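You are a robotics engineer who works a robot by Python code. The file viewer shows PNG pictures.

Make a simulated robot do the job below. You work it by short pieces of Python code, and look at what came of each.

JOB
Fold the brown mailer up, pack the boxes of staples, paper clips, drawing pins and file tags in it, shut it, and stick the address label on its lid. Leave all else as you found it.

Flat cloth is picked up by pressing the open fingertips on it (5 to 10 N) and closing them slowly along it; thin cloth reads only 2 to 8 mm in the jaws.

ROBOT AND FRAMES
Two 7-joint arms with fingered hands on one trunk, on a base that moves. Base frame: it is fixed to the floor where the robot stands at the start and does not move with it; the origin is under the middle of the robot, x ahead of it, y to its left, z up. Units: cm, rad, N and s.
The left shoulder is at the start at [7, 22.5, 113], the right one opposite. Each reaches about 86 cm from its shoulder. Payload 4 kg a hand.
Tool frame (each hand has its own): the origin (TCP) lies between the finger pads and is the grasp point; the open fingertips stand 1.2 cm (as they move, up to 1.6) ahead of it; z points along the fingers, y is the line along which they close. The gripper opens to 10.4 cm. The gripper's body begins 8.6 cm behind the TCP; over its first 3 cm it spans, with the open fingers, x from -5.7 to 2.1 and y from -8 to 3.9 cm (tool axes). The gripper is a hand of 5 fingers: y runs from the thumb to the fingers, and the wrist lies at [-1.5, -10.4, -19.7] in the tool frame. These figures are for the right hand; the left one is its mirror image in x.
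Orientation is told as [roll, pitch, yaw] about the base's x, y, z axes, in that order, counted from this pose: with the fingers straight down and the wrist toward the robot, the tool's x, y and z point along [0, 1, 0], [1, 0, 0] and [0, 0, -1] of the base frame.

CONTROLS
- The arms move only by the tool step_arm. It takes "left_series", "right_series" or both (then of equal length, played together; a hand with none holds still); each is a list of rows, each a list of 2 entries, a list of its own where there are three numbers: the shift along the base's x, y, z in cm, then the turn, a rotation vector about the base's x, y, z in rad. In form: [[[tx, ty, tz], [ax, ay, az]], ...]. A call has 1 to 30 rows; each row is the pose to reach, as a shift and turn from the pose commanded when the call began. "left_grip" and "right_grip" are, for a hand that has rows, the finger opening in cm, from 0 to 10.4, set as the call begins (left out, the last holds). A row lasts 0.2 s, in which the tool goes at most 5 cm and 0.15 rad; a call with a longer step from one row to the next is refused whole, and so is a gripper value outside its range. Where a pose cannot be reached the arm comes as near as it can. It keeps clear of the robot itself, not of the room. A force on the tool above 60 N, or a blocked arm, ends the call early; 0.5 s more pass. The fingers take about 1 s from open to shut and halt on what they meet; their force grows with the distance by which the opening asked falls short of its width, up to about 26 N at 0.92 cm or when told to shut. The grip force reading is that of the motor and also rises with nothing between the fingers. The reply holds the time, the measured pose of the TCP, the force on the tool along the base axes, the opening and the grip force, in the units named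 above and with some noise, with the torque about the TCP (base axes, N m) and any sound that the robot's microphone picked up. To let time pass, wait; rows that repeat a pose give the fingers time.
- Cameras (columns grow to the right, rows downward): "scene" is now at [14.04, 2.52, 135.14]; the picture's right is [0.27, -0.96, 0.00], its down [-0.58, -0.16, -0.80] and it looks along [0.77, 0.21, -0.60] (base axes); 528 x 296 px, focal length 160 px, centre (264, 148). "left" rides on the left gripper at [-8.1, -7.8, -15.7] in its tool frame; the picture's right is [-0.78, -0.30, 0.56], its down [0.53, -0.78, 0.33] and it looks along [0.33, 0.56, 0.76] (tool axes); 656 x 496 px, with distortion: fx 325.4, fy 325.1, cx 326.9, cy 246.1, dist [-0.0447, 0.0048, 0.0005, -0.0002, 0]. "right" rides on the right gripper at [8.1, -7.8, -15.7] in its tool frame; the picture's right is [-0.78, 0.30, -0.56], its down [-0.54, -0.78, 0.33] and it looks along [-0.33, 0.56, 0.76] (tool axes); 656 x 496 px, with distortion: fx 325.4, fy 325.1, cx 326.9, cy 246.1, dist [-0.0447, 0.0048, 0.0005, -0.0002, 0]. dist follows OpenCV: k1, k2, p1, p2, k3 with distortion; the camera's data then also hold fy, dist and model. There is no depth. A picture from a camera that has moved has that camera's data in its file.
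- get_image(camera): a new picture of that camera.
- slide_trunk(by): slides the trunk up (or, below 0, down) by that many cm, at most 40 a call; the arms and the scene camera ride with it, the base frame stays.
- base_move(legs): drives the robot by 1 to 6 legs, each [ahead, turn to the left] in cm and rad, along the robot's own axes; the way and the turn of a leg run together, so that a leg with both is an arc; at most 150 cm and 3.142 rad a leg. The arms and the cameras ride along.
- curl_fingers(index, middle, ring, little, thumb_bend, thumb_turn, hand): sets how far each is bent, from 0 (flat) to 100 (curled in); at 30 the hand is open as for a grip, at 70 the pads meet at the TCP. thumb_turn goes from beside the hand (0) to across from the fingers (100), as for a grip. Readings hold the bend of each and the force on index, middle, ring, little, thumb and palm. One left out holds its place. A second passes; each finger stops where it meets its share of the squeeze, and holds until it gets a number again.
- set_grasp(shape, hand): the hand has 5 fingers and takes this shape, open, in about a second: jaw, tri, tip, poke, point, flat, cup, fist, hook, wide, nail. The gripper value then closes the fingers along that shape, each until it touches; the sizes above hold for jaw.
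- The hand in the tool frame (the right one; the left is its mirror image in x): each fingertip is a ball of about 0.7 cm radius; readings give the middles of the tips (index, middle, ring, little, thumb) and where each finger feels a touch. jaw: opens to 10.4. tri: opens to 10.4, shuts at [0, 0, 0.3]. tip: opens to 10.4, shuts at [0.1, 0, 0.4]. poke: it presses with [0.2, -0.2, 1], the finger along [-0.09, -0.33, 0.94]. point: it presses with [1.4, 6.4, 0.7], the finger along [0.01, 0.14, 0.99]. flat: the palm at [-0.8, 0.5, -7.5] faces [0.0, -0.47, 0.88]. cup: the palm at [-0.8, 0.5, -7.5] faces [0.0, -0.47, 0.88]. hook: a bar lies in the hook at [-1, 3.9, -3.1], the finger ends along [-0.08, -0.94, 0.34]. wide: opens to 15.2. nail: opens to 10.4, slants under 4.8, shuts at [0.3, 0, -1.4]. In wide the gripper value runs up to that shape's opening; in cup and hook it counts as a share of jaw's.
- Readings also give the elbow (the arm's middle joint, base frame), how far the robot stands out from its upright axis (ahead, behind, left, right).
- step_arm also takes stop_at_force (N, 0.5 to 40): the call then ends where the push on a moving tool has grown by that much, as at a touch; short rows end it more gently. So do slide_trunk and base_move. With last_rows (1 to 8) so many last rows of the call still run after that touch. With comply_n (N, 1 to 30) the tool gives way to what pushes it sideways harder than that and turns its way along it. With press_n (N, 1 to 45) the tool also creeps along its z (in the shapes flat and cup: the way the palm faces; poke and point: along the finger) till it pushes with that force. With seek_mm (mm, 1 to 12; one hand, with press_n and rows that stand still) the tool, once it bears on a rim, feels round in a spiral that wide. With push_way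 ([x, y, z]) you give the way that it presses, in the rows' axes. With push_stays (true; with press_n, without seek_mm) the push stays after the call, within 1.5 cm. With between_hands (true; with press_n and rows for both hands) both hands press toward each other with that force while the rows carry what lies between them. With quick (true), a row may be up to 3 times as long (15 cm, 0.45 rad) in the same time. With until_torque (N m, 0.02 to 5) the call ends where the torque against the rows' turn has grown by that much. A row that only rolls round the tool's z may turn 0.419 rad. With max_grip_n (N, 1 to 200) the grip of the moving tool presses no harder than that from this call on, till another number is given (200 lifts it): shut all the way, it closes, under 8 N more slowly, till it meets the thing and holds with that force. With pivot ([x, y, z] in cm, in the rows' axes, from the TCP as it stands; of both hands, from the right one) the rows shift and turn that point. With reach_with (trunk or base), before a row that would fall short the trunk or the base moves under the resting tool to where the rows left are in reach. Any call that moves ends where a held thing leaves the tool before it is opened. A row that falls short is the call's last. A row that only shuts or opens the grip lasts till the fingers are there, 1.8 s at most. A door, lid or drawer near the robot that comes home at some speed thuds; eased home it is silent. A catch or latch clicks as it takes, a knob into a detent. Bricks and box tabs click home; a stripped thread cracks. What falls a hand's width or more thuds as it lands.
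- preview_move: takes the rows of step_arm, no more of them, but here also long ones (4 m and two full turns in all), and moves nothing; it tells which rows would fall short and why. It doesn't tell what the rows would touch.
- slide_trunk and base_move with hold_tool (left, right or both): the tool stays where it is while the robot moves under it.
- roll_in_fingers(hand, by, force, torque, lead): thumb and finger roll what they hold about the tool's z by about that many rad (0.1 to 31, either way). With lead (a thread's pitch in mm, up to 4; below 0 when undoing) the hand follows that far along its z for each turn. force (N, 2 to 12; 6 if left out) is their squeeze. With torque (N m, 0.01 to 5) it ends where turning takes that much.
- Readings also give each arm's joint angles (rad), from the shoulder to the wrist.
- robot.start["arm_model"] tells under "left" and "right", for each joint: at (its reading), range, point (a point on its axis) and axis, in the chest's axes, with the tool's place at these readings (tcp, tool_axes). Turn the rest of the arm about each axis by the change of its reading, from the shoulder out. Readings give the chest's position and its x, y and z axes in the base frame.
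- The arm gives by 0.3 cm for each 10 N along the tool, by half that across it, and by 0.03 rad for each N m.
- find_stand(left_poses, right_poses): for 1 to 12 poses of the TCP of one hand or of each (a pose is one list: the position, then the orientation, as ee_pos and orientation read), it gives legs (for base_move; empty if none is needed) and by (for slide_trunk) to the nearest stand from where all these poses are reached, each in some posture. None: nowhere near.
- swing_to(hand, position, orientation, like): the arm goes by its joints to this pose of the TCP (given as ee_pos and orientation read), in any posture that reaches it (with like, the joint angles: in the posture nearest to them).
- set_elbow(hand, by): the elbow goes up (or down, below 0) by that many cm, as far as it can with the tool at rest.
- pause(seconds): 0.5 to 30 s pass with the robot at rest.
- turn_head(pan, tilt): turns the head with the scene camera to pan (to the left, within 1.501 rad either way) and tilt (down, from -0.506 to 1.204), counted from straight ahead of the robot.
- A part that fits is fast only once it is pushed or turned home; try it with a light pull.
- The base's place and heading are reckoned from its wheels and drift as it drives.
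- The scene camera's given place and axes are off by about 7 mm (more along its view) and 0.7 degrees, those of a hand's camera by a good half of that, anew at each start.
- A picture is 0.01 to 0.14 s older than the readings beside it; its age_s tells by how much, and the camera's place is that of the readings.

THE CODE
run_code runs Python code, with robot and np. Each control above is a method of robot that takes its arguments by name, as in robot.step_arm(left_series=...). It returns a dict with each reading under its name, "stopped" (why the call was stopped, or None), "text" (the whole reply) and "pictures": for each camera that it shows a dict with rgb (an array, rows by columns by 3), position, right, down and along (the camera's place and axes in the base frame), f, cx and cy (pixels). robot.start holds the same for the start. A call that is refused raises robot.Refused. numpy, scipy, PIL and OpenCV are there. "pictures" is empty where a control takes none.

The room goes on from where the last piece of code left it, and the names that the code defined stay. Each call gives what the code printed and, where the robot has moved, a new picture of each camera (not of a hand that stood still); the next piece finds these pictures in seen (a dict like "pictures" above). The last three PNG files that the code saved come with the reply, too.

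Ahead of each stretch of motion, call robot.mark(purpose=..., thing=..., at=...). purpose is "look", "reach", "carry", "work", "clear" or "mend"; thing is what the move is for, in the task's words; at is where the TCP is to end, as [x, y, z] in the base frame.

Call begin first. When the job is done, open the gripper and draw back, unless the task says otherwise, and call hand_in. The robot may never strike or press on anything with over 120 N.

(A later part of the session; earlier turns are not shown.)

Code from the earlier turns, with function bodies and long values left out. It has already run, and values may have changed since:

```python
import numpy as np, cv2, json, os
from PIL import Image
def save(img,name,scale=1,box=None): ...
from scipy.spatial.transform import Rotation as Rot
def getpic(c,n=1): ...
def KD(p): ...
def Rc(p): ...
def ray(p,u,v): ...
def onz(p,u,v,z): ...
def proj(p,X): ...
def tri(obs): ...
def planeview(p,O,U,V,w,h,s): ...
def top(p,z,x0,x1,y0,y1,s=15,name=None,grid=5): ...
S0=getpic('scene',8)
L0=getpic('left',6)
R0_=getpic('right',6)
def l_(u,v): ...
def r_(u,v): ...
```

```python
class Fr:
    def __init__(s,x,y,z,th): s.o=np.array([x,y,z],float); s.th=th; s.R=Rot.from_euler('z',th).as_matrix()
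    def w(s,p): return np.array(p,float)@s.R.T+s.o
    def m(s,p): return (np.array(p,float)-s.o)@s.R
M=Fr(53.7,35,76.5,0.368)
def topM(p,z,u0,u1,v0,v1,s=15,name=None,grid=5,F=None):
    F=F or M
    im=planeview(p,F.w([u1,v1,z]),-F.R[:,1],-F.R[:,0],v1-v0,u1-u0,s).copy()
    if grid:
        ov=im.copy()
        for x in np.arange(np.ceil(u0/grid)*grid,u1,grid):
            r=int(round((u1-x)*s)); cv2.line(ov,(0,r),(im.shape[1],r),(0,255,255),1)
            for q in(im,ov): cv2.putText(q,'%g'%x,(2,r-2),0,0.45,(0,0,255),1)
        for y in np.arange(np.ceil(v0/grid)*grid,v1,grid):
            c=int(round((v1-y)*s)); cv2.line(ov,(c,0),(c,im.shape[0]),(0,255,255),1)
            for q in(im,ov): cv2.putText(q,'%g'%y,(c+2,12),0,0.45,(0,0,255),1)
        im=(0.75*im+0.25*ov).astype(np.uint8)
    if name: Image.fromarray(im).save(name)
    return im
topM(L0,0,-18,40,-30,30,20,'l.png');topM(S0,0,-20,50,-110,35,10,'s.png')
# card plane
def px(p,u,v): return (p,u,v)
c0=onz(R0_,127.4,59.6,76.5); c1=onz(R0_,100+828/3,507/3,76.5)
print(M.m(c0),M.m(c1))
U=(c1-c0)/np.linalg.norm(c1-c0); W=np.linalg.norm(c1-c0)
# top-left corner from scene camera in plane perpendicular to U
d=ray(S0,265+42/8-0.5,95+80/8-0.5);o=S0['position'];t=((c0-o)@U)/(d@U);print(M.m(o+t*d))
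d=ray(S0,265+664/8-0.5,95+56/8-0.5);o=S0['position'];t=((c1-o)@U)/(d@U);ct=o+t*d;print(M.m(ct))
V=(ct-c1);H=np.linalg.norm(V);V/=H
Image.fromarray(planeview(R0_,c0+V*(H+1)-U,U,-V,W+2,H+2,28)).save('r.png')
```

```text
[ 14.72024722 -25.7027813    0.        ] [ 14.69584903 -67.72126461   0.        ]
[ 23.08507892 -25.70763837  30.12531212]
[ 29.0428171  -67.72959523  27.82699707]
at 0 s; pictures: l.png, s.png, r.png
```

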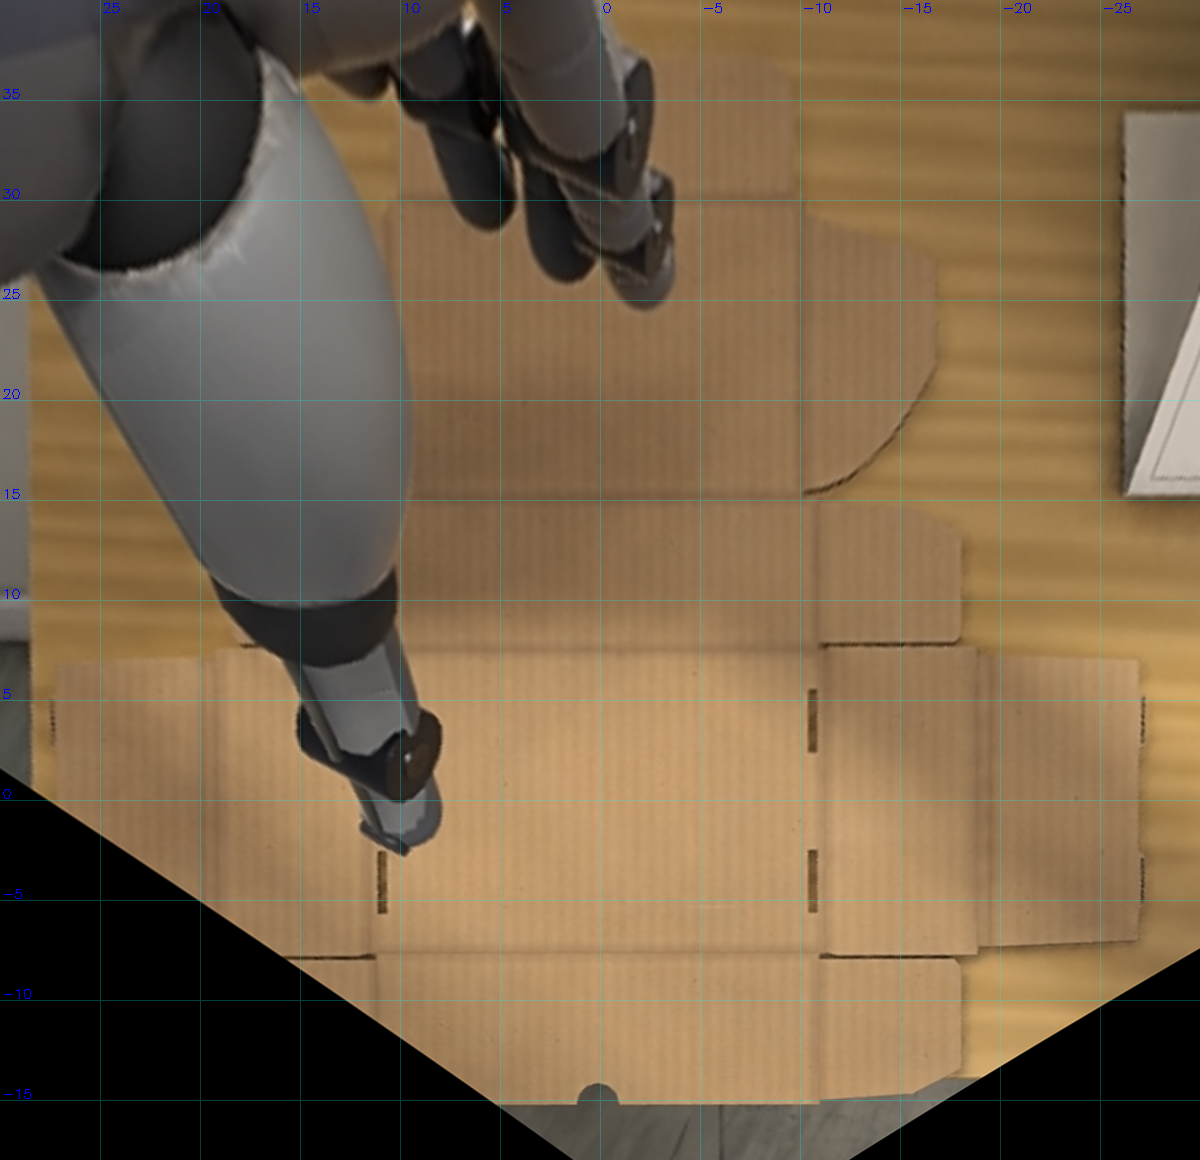

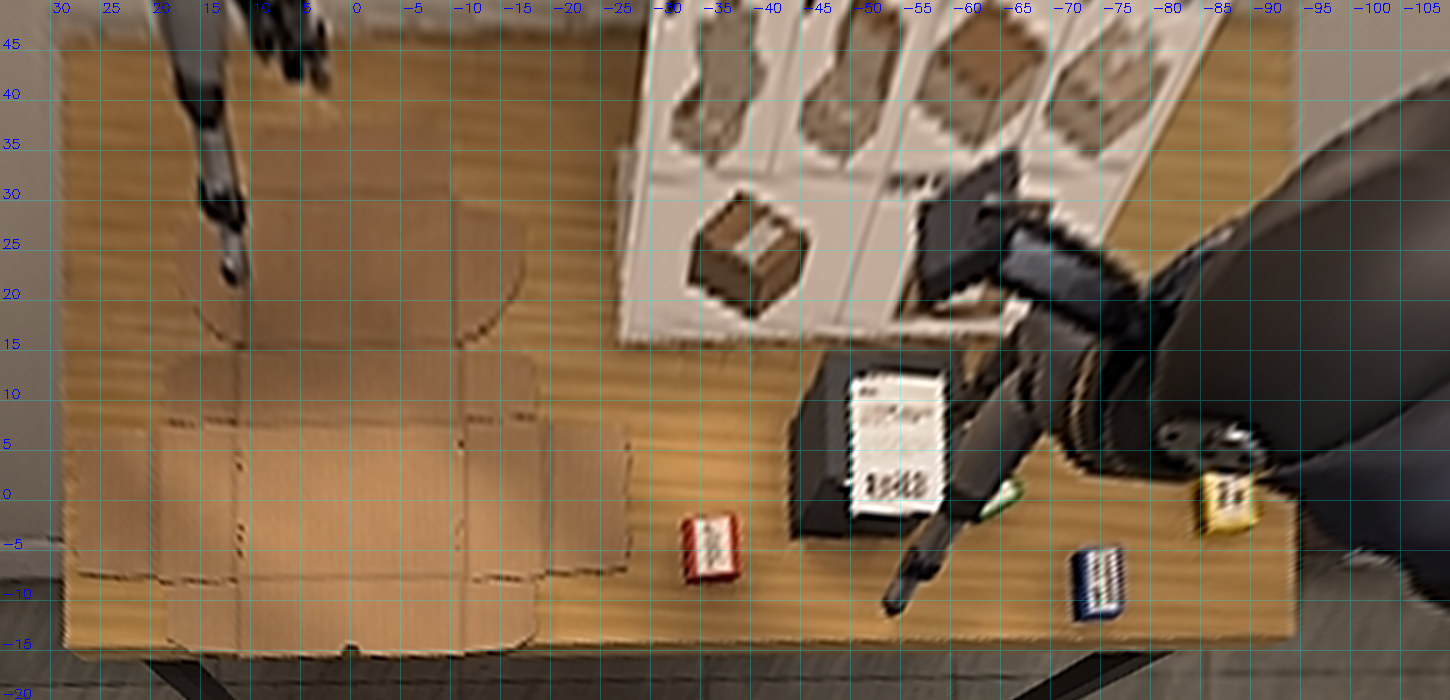

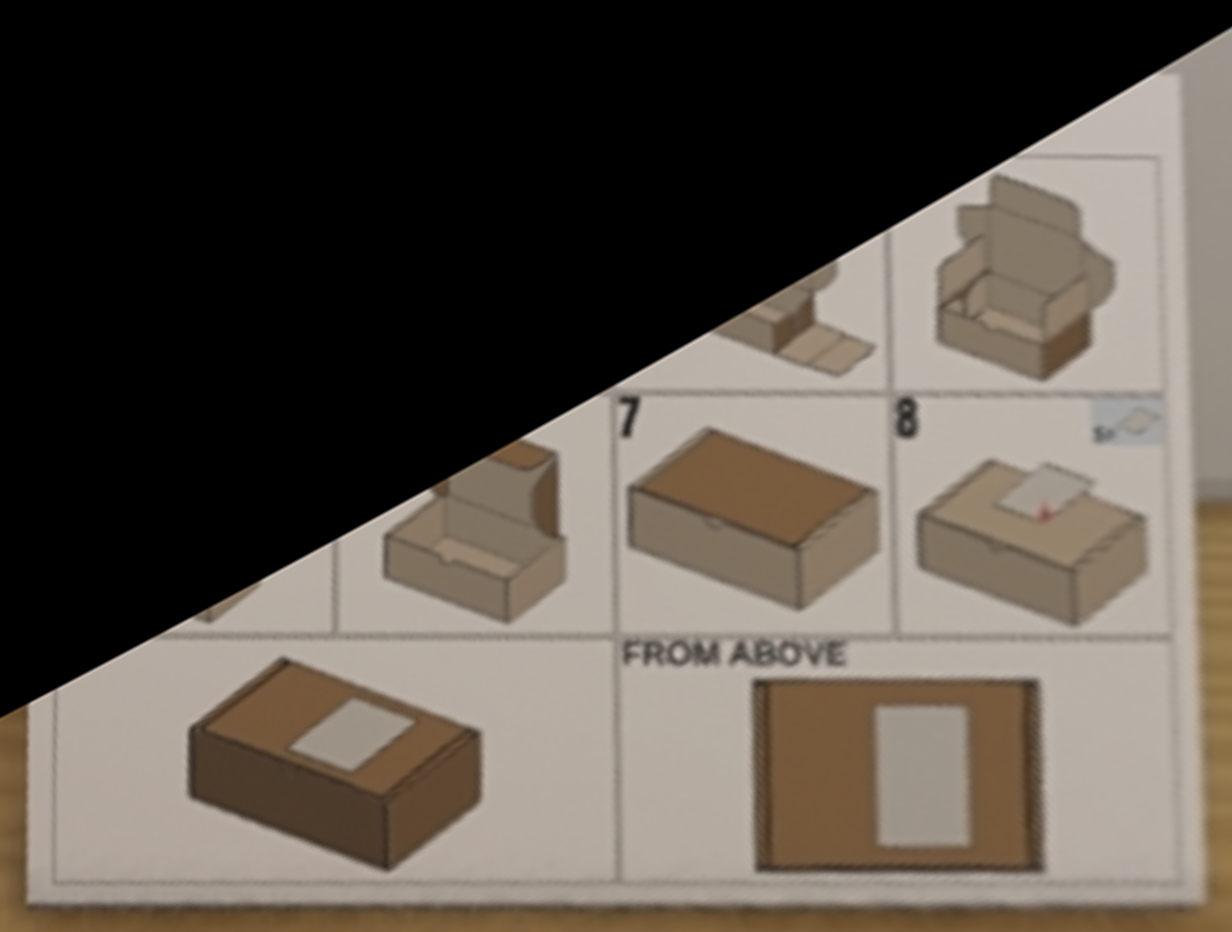

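```python
from scipy.optimize import least_squares
AM=robot.start['arm_model']
R0=np.array([[0,1,0],[1,0,0],[0,0,-1.]]).T
def rpy2R(o): return Rot.from_euler('xyz',o).as_matrix()@R0
def R2rpy(R): return Rot.from_matrix(R@R0.T).as_euler('xyz')
def rodr(a,t):
    K=np.array([[0,-a[2],a[1]],[a[2],0,-a[0]],[-a[1],a[0],0]]);return np.eye(3)+np.sin(t)*K+(1-np.cos(t))*K@K
def fk(h,q):
    m=AM[h];R=np.eye(3);t=np.zeros(3);pts=[];axs=[]
    for i in range(7):
        p=np.array(m['point'][i]);a=np.array(m['axis'][i]);a=a/np.linalg.norm(a)
        pts.append(R@p+t);axs.append(R@a)
        Ri=rodr(a,q[i]-m['at'][i]);t=t+R@(p-Ri@p);R=R@Ri
    return R@np.array(m['tcp'])+t,R@np.array(m['tool_axes']).T,np.array(pts),np.array(axs)
def ik(h,p,R,q0,iters=60):
    rg=np.array(AM[h]['range']);q=np.array(q0,float);mid=rg.mean(1);half=(rg[:,1]-rg[:,0])/2
    for k in range(iters):
        P_,R_,pts,axs=fk(h,q)
        e=np.r_[(p-P_)/20,Rot.from_matrix(R@R_.T).as_rotvec()]
        J=np.vstack([np.cross(axs,P_-pts).T/20,axs.T])
        Ji=J.T@np.linalg.inv(J@J.T+1e-3*np.eye(6))
        x=(q-mid)/half; g=-0.25*x**7
        dq=Ji@e+(np.eye(7)-Ji@J)@g
        dq*=min(1,0.3/max(1e-9,np.abs(dq).max()))
        q=np.clip(q+dq,rg[:,0]+0.02,rg[:,1]-0.02)
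    P_,R_,pts,axs=fk(h,q)
    return q,np.linalg.norm(p-P_),np.linalg.norm(Rot.from_matrix(R@R_.T).as_rotvec()),np.min(np.minimum(q-rg[:,0],rg[:,1]-q)),pts
def ori(yaw=0,pitch=0,roll=0):
    # degrees; yaw about z, pitch>0 = fingers tip up/forward (wrist lower), roll about hand's forward axis
    return Rot.from_euler('z',yaw,degrees=True).as_matrix()@Rot.from_euler('y',-pitch,degrees=True).as_matrix()@Rot.from_euler('x',roll,degrees=True).as_matrix()@R0
tests=[('left',[11,19,1],ori(-90,20)),('left',[11,19,1],ori(-60,20)),('left',[20,17,1],ori(-60,20)),('left',[0,28,1],ori(-90,20)),('left',[0,10,4],ori(-90,0)),('left',[-25,5,-2],ori(0,10)),
('right',[0,-28,1],ori(90,20)),('right',[0,-10,4],ori(90,0)),('right',[-2,-5,1],ori(0,0)),('right',[-7,-24,1],ori(0,20)),('right',[-5,-35,1],ori(0,0)),('right',[-9,-73,1],ori(0,0)),('right',[0,-86,1],ori(0,0))]
for st in [(-48,0,0),(-44,0,0),(-44,-10,0),(-44,-10,-8),(-44,-10,8),(-44,-20,0)]:
    out=[]
    for h,p,R in tests:
        q,e,er,mg,_=ik(h,np.array(p)-[st[0],st[1],113-76.5+st[2]],R,AM[h]['at'])
        out.append('%.2f'%mg if e<0.3 and er<0.02 else 'X%.0f'%(e+er*20))
    print(st,out)
```

```text
(-48, 0, 0) ['0.57', '1.08', '0.85', '0.57', '0.77', '0.09', '0.69', '0.78', '0.45', '0.12', '0.33', '0.22', 'X10']
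(-44, 0, 0) ['0.62', '0.91', '0.96', '0.60', '0.62', '0.09', '0.65', '0.62', '0.34', '0.04', '0.22', '0.26', 'X9']
(-44, -10, 0) ['0.48', '0.93', '0.86', '0.44', '0.65', 'X5', '0.77', '0.69', '0.40', '0.06', '0.12', '0.67', '0.45']
(-44, -10, -8) ['0.46', '0.87', '0.81', '0.41', '0.58', 'X22', '0.68', '0.62', '0.45', 'X9', 'X2', '0.62', '0.66']
(-44, -10, 8) ['0.47', '0.96', '0.73', '0.45', '0.78', '0.20', '0.86', '0.82', '0.44', '0.30', '0.30', '0.91', 'X3']
(-44, -20, 0) ['0.27', '0.72', '0.65', '0.23', '0.67', 'X6', '0.65', '0.70', '0.28', '0.21', '0.13', '0.58', '0.62']
at 0 s; pictures: none, as the robot has not moved
```

```python
LOG=[]
def show(r,hands=('left','right')):
    global ST
    ST={**globals().get('ST',{}),**{k:v for k,v in r.items() if k!='pictures'}}
    LOG.append(ST)
    print('t',r.get('time_s'),'stopped:',r.get('stopped'))
    for h in hands:
        if h+'_ee_pos' in r:
            print(' ',h,'M',np.round(M.m(r[h+'_ee_pos']),2),'F',np.round(np.array(r[h+'_ft_force'])@M.R,1),'w',r[h+'_width'],'ff',r.get(h+'_finger forces'))
    for l in r['text'].split('\n'):
        if not(l.startswith(('left_','right_','time_s','trunk travel','robot x','stands out','chest','head pan'))): print('  >',l)
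    return r
robot.mark(purpose='reach',thing='brown mailer',at=M.w([2,16,25]).round(1).tolist())
r=show(robot.base_move(legs=[[12.5,0.372]]))
print(r['text'])
```

```text
t 2.1 stopped: None
  left M [ 1.77 15.78 25.45] F [ 0.3 -0.1 -0.9] w 10.34 ff [0.0, 0.0, 0.0, 0.1, 0.0, 0.1]
  right M [  0.19 -27.04  21.48] F [ 0.3 -0.8  0.9] w 10.36 ff [0.0, 0.0, 0.0, 0.0, 0.0, 0.1]
time_s: 2.1
left_ee_pos: [49.68, 50.36, 101.95]
left_orientation: [0.0, 0.001, 0.361]
left_ft_force: [0.3, 0.0, -0.9]
left_wrist_torque: [0.03, -0.04, -0.05]
left_width: 10.34
left_grip_force: 0.0
left_shape: jaw
left_bend: [30.0, 30.0, 30.0, 30.0, 30.0, 97.0]
left_finger forces: [0.0, 0.0, 0.0, 0.1, 0.0, 0.1]
left_fingertips: [[-0.58, 5.8, 0.32], [1.13, 5.93, 0.38], [2.79, 5.98, 0.06], [4.23, 5.73, -1.92], [-0.03, -5.84, 0.26]]
left_joint angles: [0.948, 1.025, -0.478, 2.019, 1.049, -1.686, 0.632]
left_elbow: [15.68, 57.14, 104.05]
right_ee_pos: [63.6, 9.84, 97.98]
right_orientation: [-0.001, 0.002, 0.359]
right_ft_force: [0.6, -0.6, 0.9]
right_wrist_torque: [-0.03, 0.01, 0.01]
right_width: 10.36
right_grip_force: 0.1
right_shape: jaw
right_bend: [30.0, 30.0, 30.0, 30.0, 30.0, 97.0]
right_finger forces: [0.0, 0.0, 0.0, 0.0, 0.0, 0.1]
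right_fingertips: [[0.59, 5.77, 0.3], [-1.04, 5.9, 0.4], [-2.74, 5.98, -0.08], [-4.32, 5.64, -1.87], [-0.02, -5.91, 0.16]]
right_joint angles: [1.763, 0.709, -1.632, 2.103, 1.091, -1.447, 1.435]
right_elbow: [57.81, -26.07, 118.03]
trunk travel left (down, up): [-62.5, 31.5]
robot x, y, heading: [11.94, 2.57, 0.358]
stands out: [59.8, 27.0, 58.3, 49.0]
chest position: [11.99, 2.17, 113.01]
chest axes: [[0.9361, 0.3517, 0.0003], [-0.3517, 0.9361, 0.0003], [-0.0002, -0.0004, 1.0]]
head pan, tilt: [0.271, 0.641]
at 2 s; pictures: scene, right, left
```

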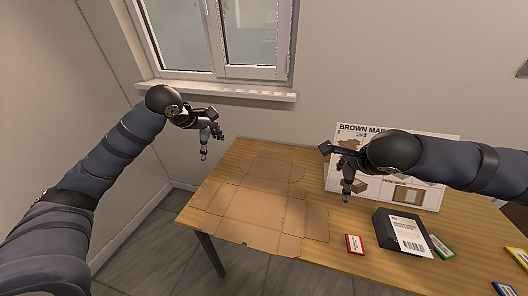

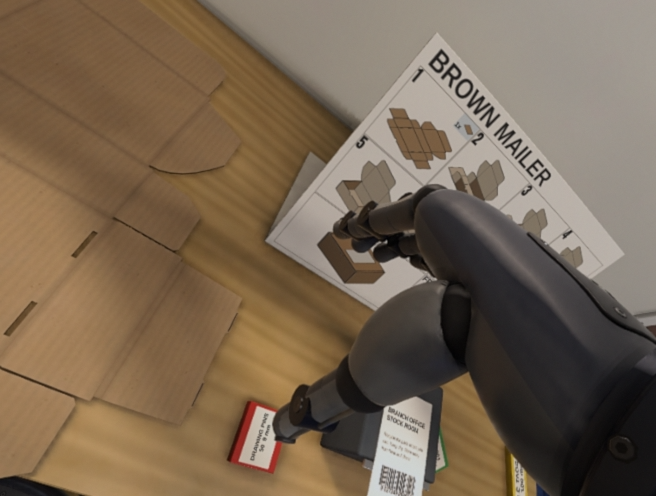

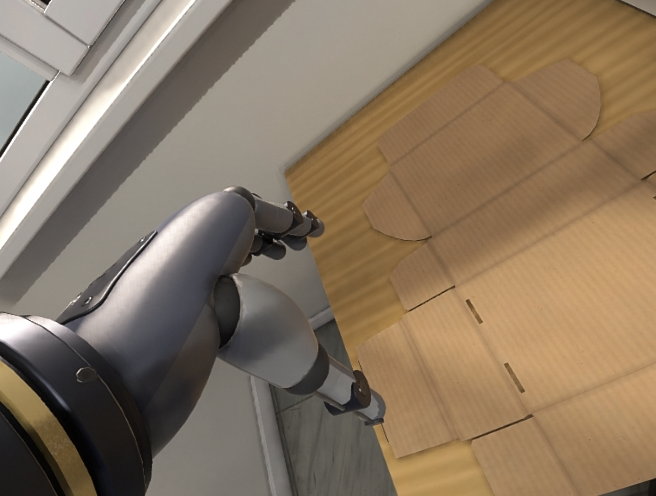

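```python
S1=getpic('scene',4);L1=getpic('left',4);R1=getpic('right',4)
topM(L1,0,-18,42,-25,32,20,'l.png');topM(R1,0,-18,42,-45,15,20,'r.png');topM(R0_,0,-18,22,-70,-5,20,'s.png')
print(M.m(onz(S1,160,202,0)),M.m(onz(S1,95,272,0)))
```

```text
[ 27.72778978 108.69776297 -76.5       ] [-30.39969087 109.57030375 -76.5       ]
at 2 s; pictures: l.png, r.png, s.png
```

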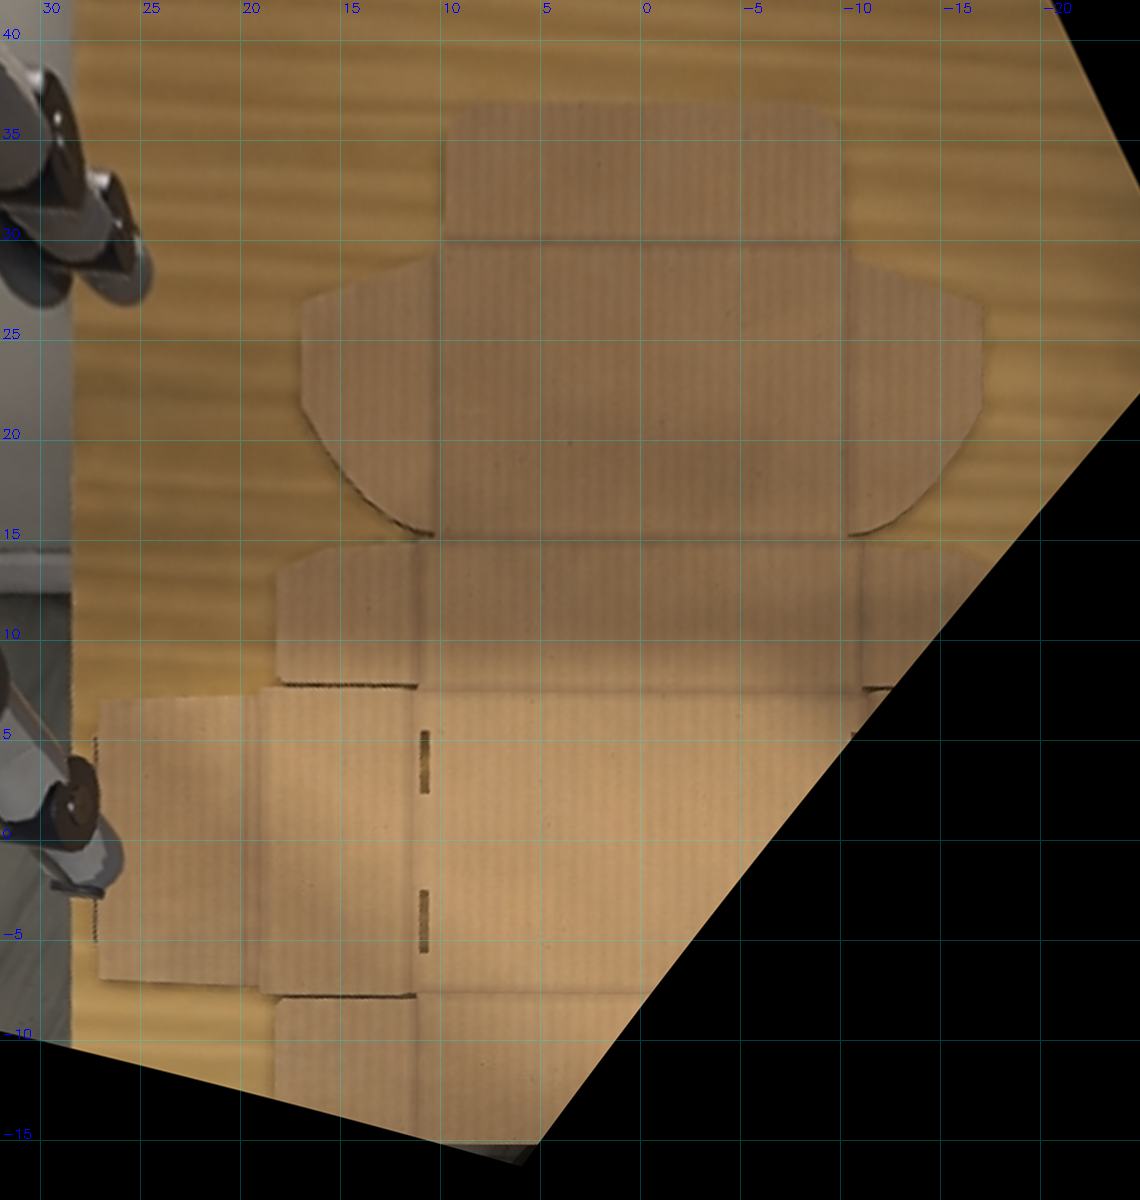

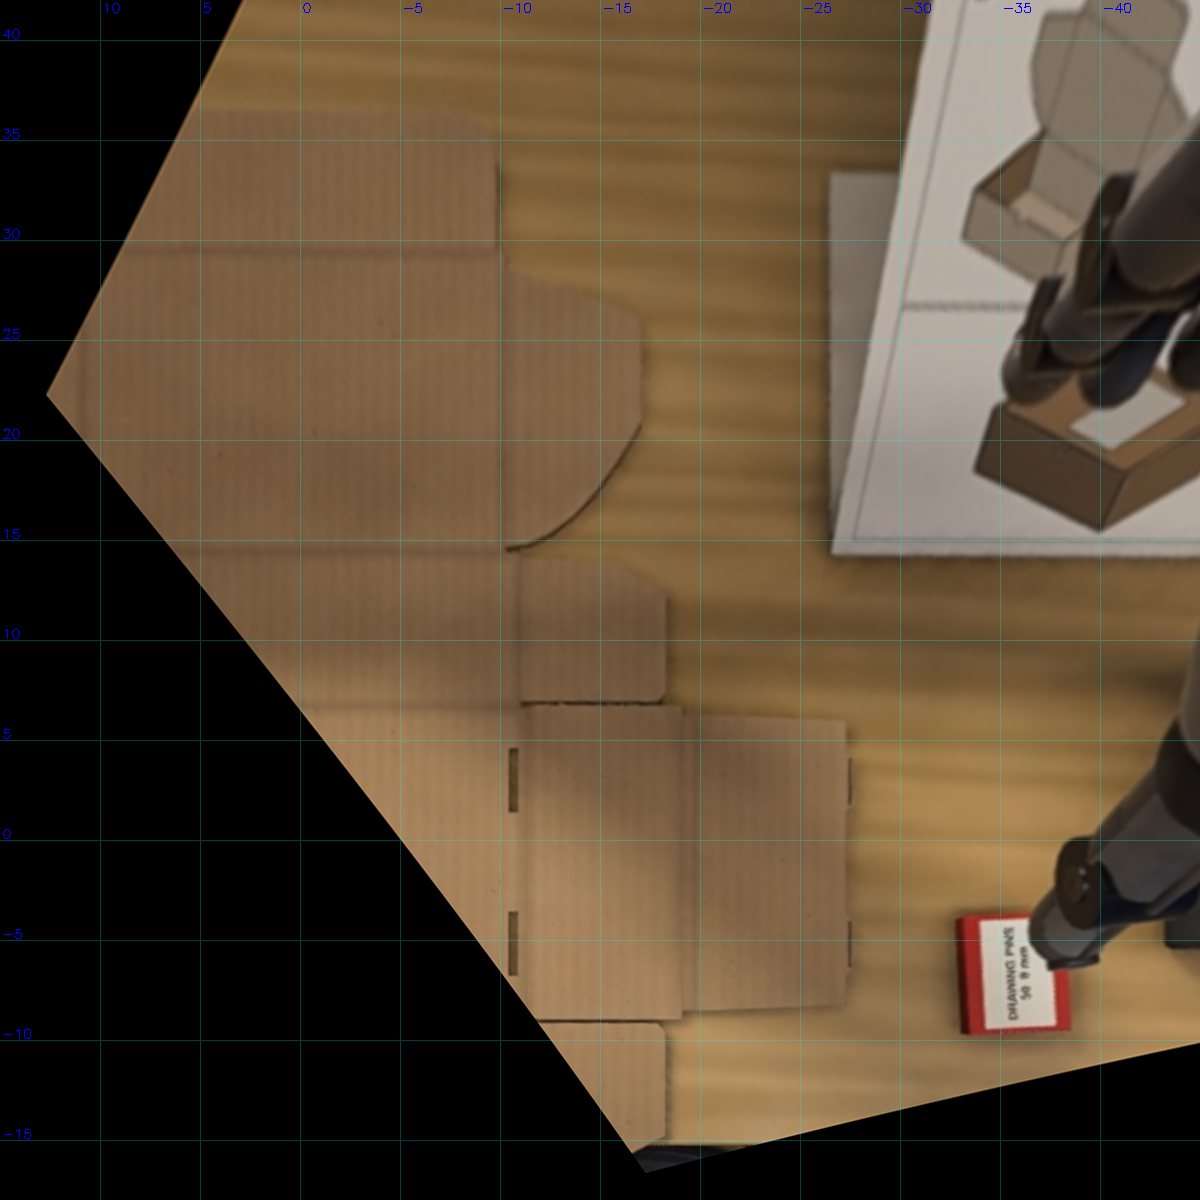

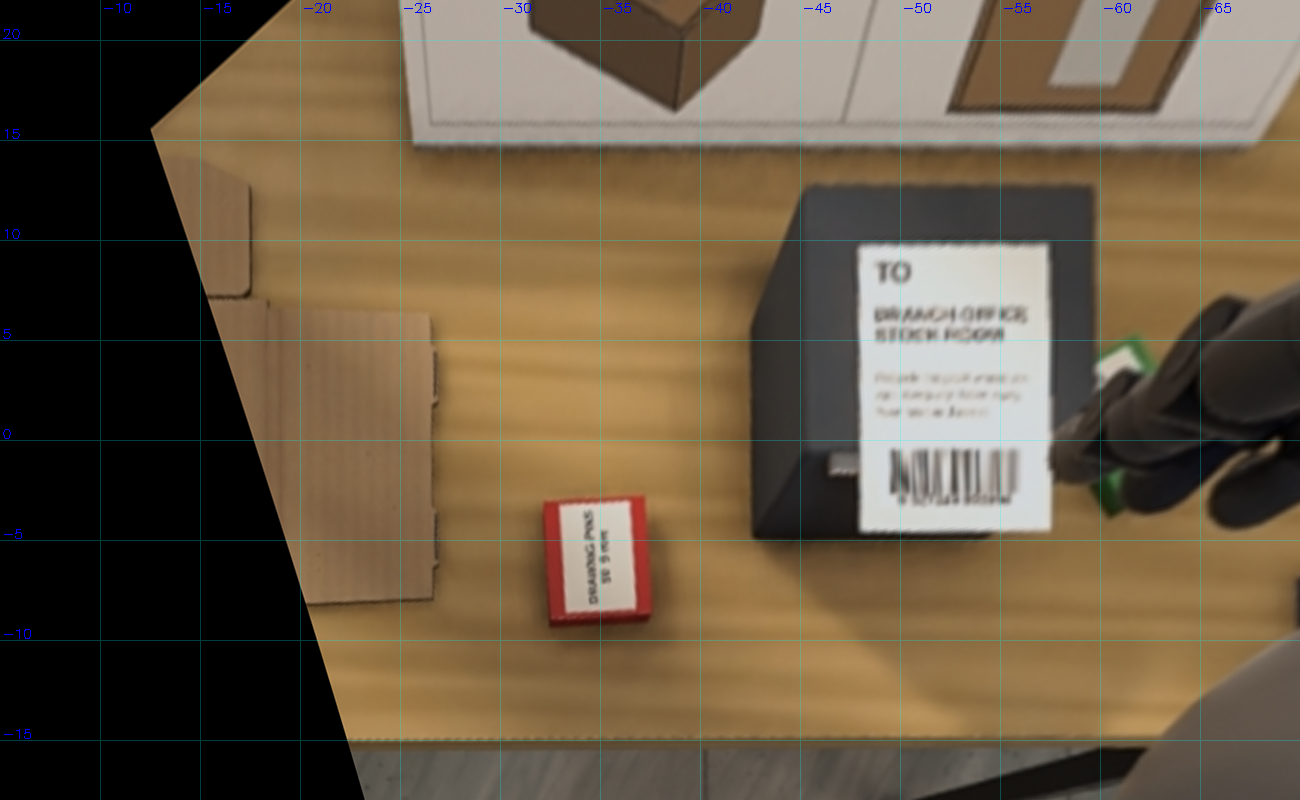

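```python
def tipsW(h,st=None):
    st=st or ST
    return np.array(st[h+'_ee_pos'])+np.array(st[h+'_fingertips'])@rpy2R(st[h+'_orientation']).T
def circ(p,X,rad,box,sc,name=None):
    im=np.array(Image.fromarray(p['rgb']).crop(box).resize(((box[2]-box[0])*sc,(box[3]-box[1])*sc),Image.BICUBIC))
    for x in np.atleast_2d(X):
        uv=(proj(p,x)[0]+0.5-box[:2])*sc; d=(x-p['position'])@p['along']
        cv2.circle(im,tuple(int(t) for t in uv),int(rad*p['f']/d*sc),(0,255,0),1)
    if name: Image.fromarray(im).save(name)
    return im
a=circ(L1,tipsW('left'),0.7,(310,345,410,445),7);b=circ(L1,tipsW('left'),0.7,(240,180,340,280),7)
c=circ(R1,tipsW('right'),0.7,(250,365,350,465),7);d=circ(R1,tipsW('right'),0.7,(320,180,420,280),7)
g=lambda x:(255*(x/255.)**0.7).astype(np.uint8)
Image.fromarray(g(np.vstack([np.hstack([a,b]),np.hstack([c,d])]))).save('l.png')
```

```text
at 2 s; pictures: l.png
```

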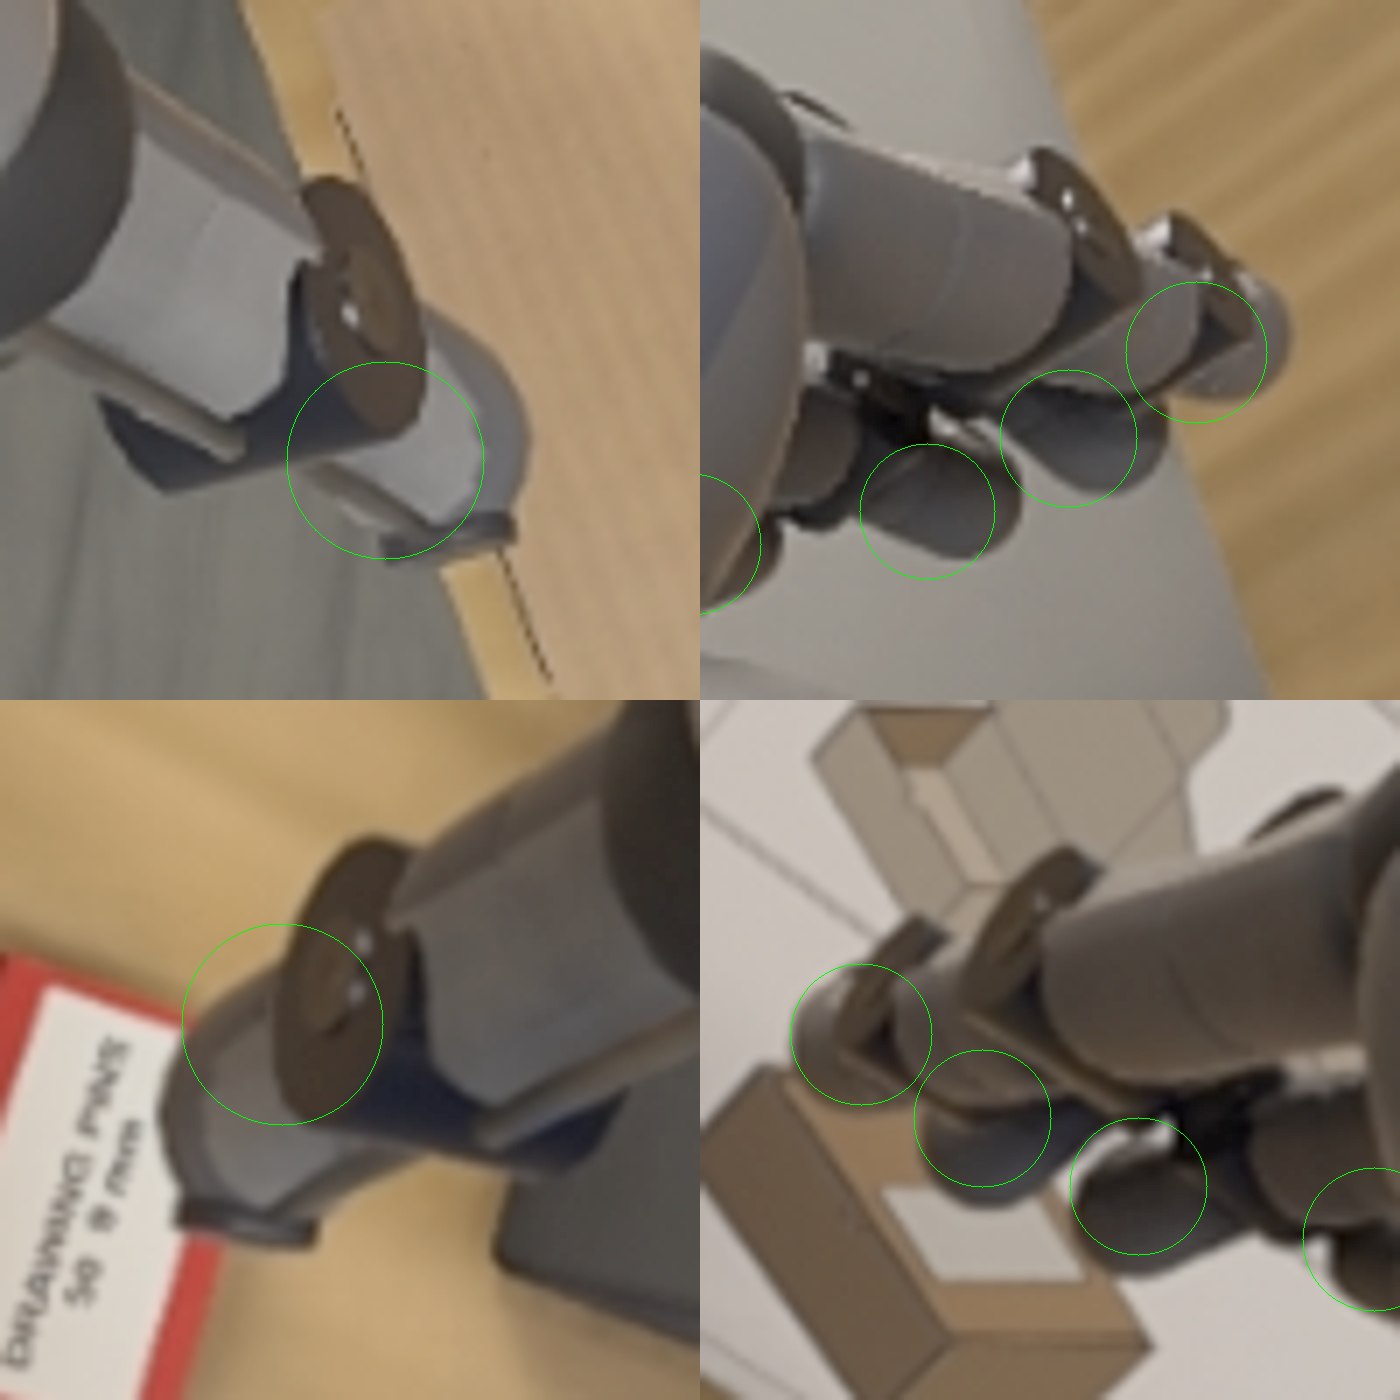

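```python
robot.mark(purpose='reach',thing='brown mailer',at=M.w([-12,-7,0]).round(1).tolist())
r=show(robot.set_grasp(shape='flat',hand='right'));print(r['right_bend'],r['right_fingertips'])
r=show(robot.curl_fingers(index=0,middle=100,ring=100,little=100,thumb_bend=40,thumb_turn=0,hand='left'));print(r['left_bend'],r['left_fingertips'])
```

```text
t 3.0 stopped: None
  left M [ 1.8  15.77 25.31] F [-0.1 -0.6 -0.4] w 10.34 ff [0.0, 0.0, 0.0, 0.0, 0.1, 0.1]
  right M [  0.23 -26.95  21.5 ] F [ 0.5  0.9 -0.1] w 0.01 ff [0.1, 0.0, 0.1, 0.1, 0.0, 0.0]
[0.0, 3.0, 3.0, 5.0, 33.0, 11.0] [[1.1, 9.52, -2.17], [-1.0, 10.21, -1.45], [-3.22, 9.41, -2.12], [-5.38, 7.27, -3.09], [4.98, 5.09, -4.37]]
t 4.3 stopped: None
  left M [ 1.81 15.75 25.31] F [-0.6  0.1 -0.9] w 10.85 ff [0.1, 0.0, 0.0, 0.0, 0.0, 0.0]
  right M [  0.23 -26.97  21.49] F [ 0.5 -0.6 -0.4] w 9.58 ff [0.1, 0.0, 0.1, 0.0, 0.0, 0.0]
[20.0, 72.0, 71.0, 68.0, 40.0, 78.0] [[-0.88, 7.21, -0.42], [0.97, 0.76, -0.49], [2.77, 0.84, -0.39], [4.24, 1.08, -1.08], [-3.54, -4.89, -0.03]]
at 4 s; pictures: scene, right, left
```

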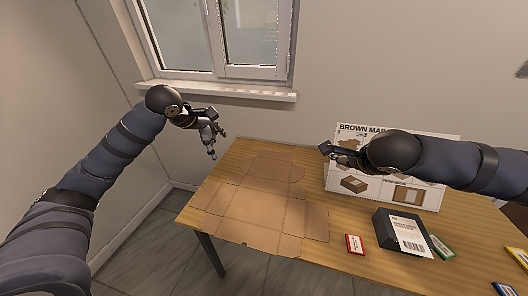

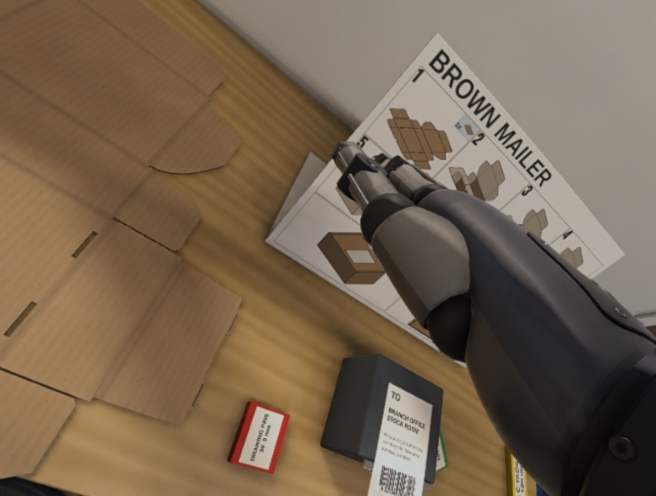

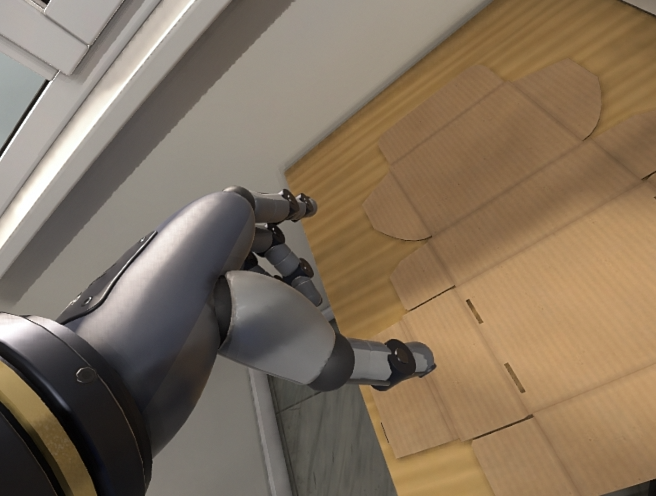

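```python
r=robot.get_image(camera='left');print(r['text']);print(r.keys())
save(r['pictures']['left']['rgb'],'l.png',1.5)
```

```text
taken
dict_keys(['stopped', 'text', 'taken', 'pictures'])
at 4 s; pictures: l.png
```

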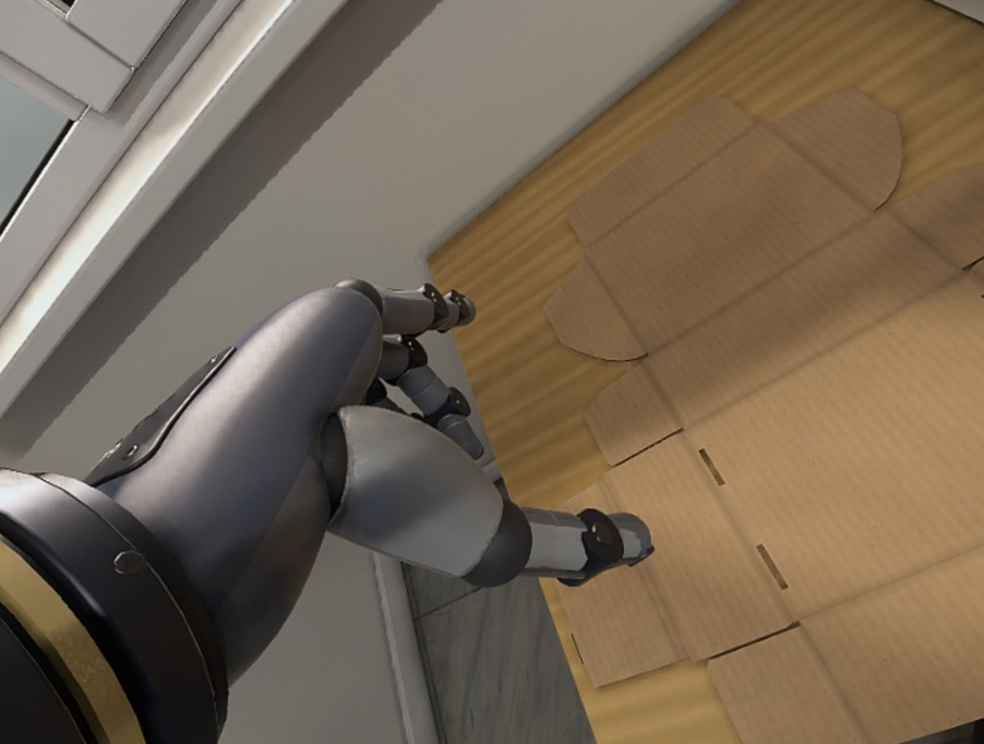

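```python
from scipy.interpolate import PchipInterpolator
from scipy.spatial.transform import Slerp, RotationSpline
def cur(h):
    return M.m(ST[h+'_ee_pos']), M.R.T@rpy2R(ST[h+'_orientation'])
def ptpos(h,pt):
    p,R=cur(h); return p+R@np.array(pt,float)
def tipM(h,i): return ptpos(h,ST[h+'_fingertips'][i])
def dense(h,wps,pt,start=None,lin=False):
    pt=np.array(pt,float);p0,Rr=start or cur(h)
    Ps=[p0+Rr@pt];Rs=[Rr]
    for w in wps:
        Ps.append(np.array(w[0],float));Rs.append(Rs[-1] if len(w)<2 or w[1] is None else w[1])
    Ps=np.array(Ps);RR=Rot.from_matrix(Rs)
    seg=[max(np.linalg.norm(Ps[i+1]-Ps[i]),25*(RR[i+1]*RR[i].inv()).magnitude(),1e-3) for i in range(len(wps))]
    s=np.r_[0,np.cumsum(seg)];ss=np.linspace(0,s[-1],400)
    X=np.array([np.interp(ss,s,Ps[:,k]) for k in range(3)]).T if lin or len(s)<3 else PchipInterpolator(s,Ps)(ss)
    Rd=Slerp(s,RR)(ss)
    T=X-Rd.apply(pt)
    return T,Rd,X
def cost(T,Rd,X,v,w):
    d=np.maximum.reduce([np.linalg.norm(np.diff(X,axis=0),axis=1)/v,np.linalg.norm(np.diff(T,axis=0),axis=1)/4.6,(Rd[1:]*Rd[:-1].inv()).magnitude()/w])+1e-9
    return np.r_[0,np.cumsum(d)]
def mkrows(spec,v=3.5,w=0.135,nmin=1,lin=False,hold=0):
    D={h:dense(h,*sp,lin=lin) for h,sp in spec.items()}
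    C={h:cost(*D[h],v[h] if isinstance(v,dict) else v,w) for h in D}
    need=max(c[-1] for c in C.values())
    n=max(nmin,int(np.ceil(need+(1 if need>2 else 0))))
    wt=np.ones(n)
    if n>2: wt[0]=wt[-1]=0.5
    f=np.cumsum(wt)/wt.sum()
    out={}
    for h in D:
        T,Rd,X=D[h];idx=np.interp(f*C[h][-1],C[h],np.arange(len(T)))
        Ti=np.array([np.interp(idx,np.arange(len(T)),T[:,k]) for k in range(3)]).T
        Ri=Slerp(np.arange(len(T)),Rd)(np.clip(idx,0,len(T)-1))
        rows=[[(M.R@(Ti[i]-T[0])).round(3).tolist(),(M.R@(Ri[i]*Rd[0].inv()).as_rotvec()).round(4).tolist()] for i in range(n)]
        out[h+'_series']=rows+[rows[-1]]*hold
    return out
def prev(left=None,right=None,**k):
    spec={h:s for h,s in(('left',left),('right',right)) if s}
    rows=mkrows(spec,**k);n=len(list(rows.values())[0])
    print(n,'rows:',robot.preview_move(**rows)['text'])
def go(left=None,right=None,v=3.5,w=0.135,nmin=1,lin=False,hold=0,**kw):
    spec={h:s for h,s in(('left',left),('right',right)) if s}
    rows=mkrows(spec,v,w,nmin,lin,hold)
    r=robot.step_arm(**rows,**kw);show(r)
    global LAST; LAST=r
    return r
def mark(purpose,thing,p): robot.mark(purpose=purpose,thing=thing,at=M.w(p).round(1).tolist())
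RM=[-1.0,10.21,-1.45]; LI=[-1.1,9.52,-2.17]
prev(right=([([-2,-2,3],ori(30,0)),([-2,-2,0.8],),([-10,-2,0.8],)],RM))
for yaw,pit in[(-90,-50),(-70,-50),(-70,-60),(-90,-65)]:
    prev(left=([([16.5,18.5,0.7],ori(yaw,pit))],LI))
```

```text
15 rows: every row is in reach
right fingertips at the last pose, as now bent (base frame): [[42.9, 30.4, 78.2], [45.3, 29.8, 77.8], [46.5, 27.7, 78.2], [46.7, 24.4, 79.1], [38.2, 29.1, 80.5]]
14 rows: every row is in reach
left fingertips at the last pose, as now bent (base frame): [[61.7, 60.9, 78.0], [62.0, 65.4, 82.9], [63.5, 66.1, 82.9], [65.2, 65.9, 83.1], [56.4, 67.5, 87.1]]
12 rows: left hand would fall short: row 12 (row 12: the arm is stretched; short by 0.4 cm and 0.017 rad; the last pose is in reach with the trunk moved by -5.0 cm; with reach_with the robot looks for a place from which the rows are in reach)
left fingertips at the last pose, as now bent (base frame): [[60.8, 60.5, 78.0], [59.6, 64.8, 82.9], [60.8, 65.9, 82.9], [62.4, 66.4, 83.1], [53.6, 64.8, 87.1]]
13 rows: left hand would fall short: row 12, 13 (row 12: the arm is stretched; short by 0.3 cm and 0.017 rad; no clear posture reaches the last pose from here; it does with the base 10.0 cm ahead and 0.0 to the left; it does with the tool turned by [0.175, -0.192, -0.454] rad about the base axes; with reach_with the robot looks for a place from which the rows are in reach)
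left fingertips at the last pose, as now bent (base frame): [[60.9, 60.3, 78.5], [60.3, 63.9, 84.1], [61.5, 65.1, 84.0], [63.1, 65.5, 84.1], [54.8, 63.4, 88.8]]
15 rows: every row is in reach
left fingertips at the last pose, as now bent (base frame): [[61.7, 60.7, 78.7], [62.6, 63.8, 84.5], [64.1, 64.5, 84.5], [65.8, 64.3, 84.5], [57.4, 64.8, 89.5]]
at 4 s; pictures: scene
```

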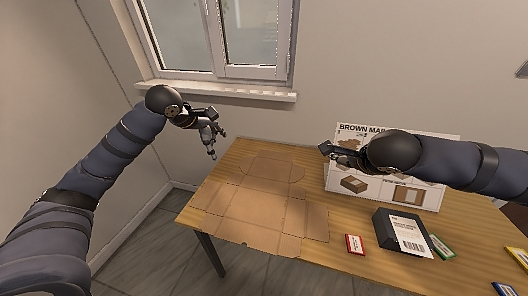

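```python
mark('reach','brown mailer',[-10,-6,2])
go(right=([([2,-8,9],ori(22,0)),([-2.2,-0.3,3.2],ori(30,0))],RM),left=([([14,22,9],ori(-90,-55))],LI))
print(ST['left_bend'],ST['left_fingertips'])
L2=getpic('left',3);R2=getpic('right',3);S2=getpic('scene',3)
topM(L2,0,-18,42,-25,32,20,'l.png');topM(R2,0,-20,42,-32,28,20,'r.png')
```

```text
t 7.9 stopped: None
  left M [15.31 29.19 15.7 ] F [ 0.4 -0.1 -0.7] w 13.65 ff [0.0, 0.0, 0.0, 0.1, 0.1, 0.0]
  right M [-11.7   -4.49   1.67] F [-0.2 -0.3 -0.5] w 0.0 ff [0.0, 0.0, 0.0, 0.1, 0.1, 0.0]
  > left joints allow a turn about the tool's z of: [0.175, -3.491]
  > right joints allow a turn about the tool's z of: [1.745, -0.873]
[0.0, 100.0, 100.0, 96.0, 34.0, 50.0] [[-1.2, 9.68, -2.47], [0.94, -0.7, -5.82], [2.49, -1.03, -6.26], [3.46, -1.58, -6.08], [-8.12, -3.82, -3.05]]
at 8 s; pictures: scene, right, left, l.png, r.png
```

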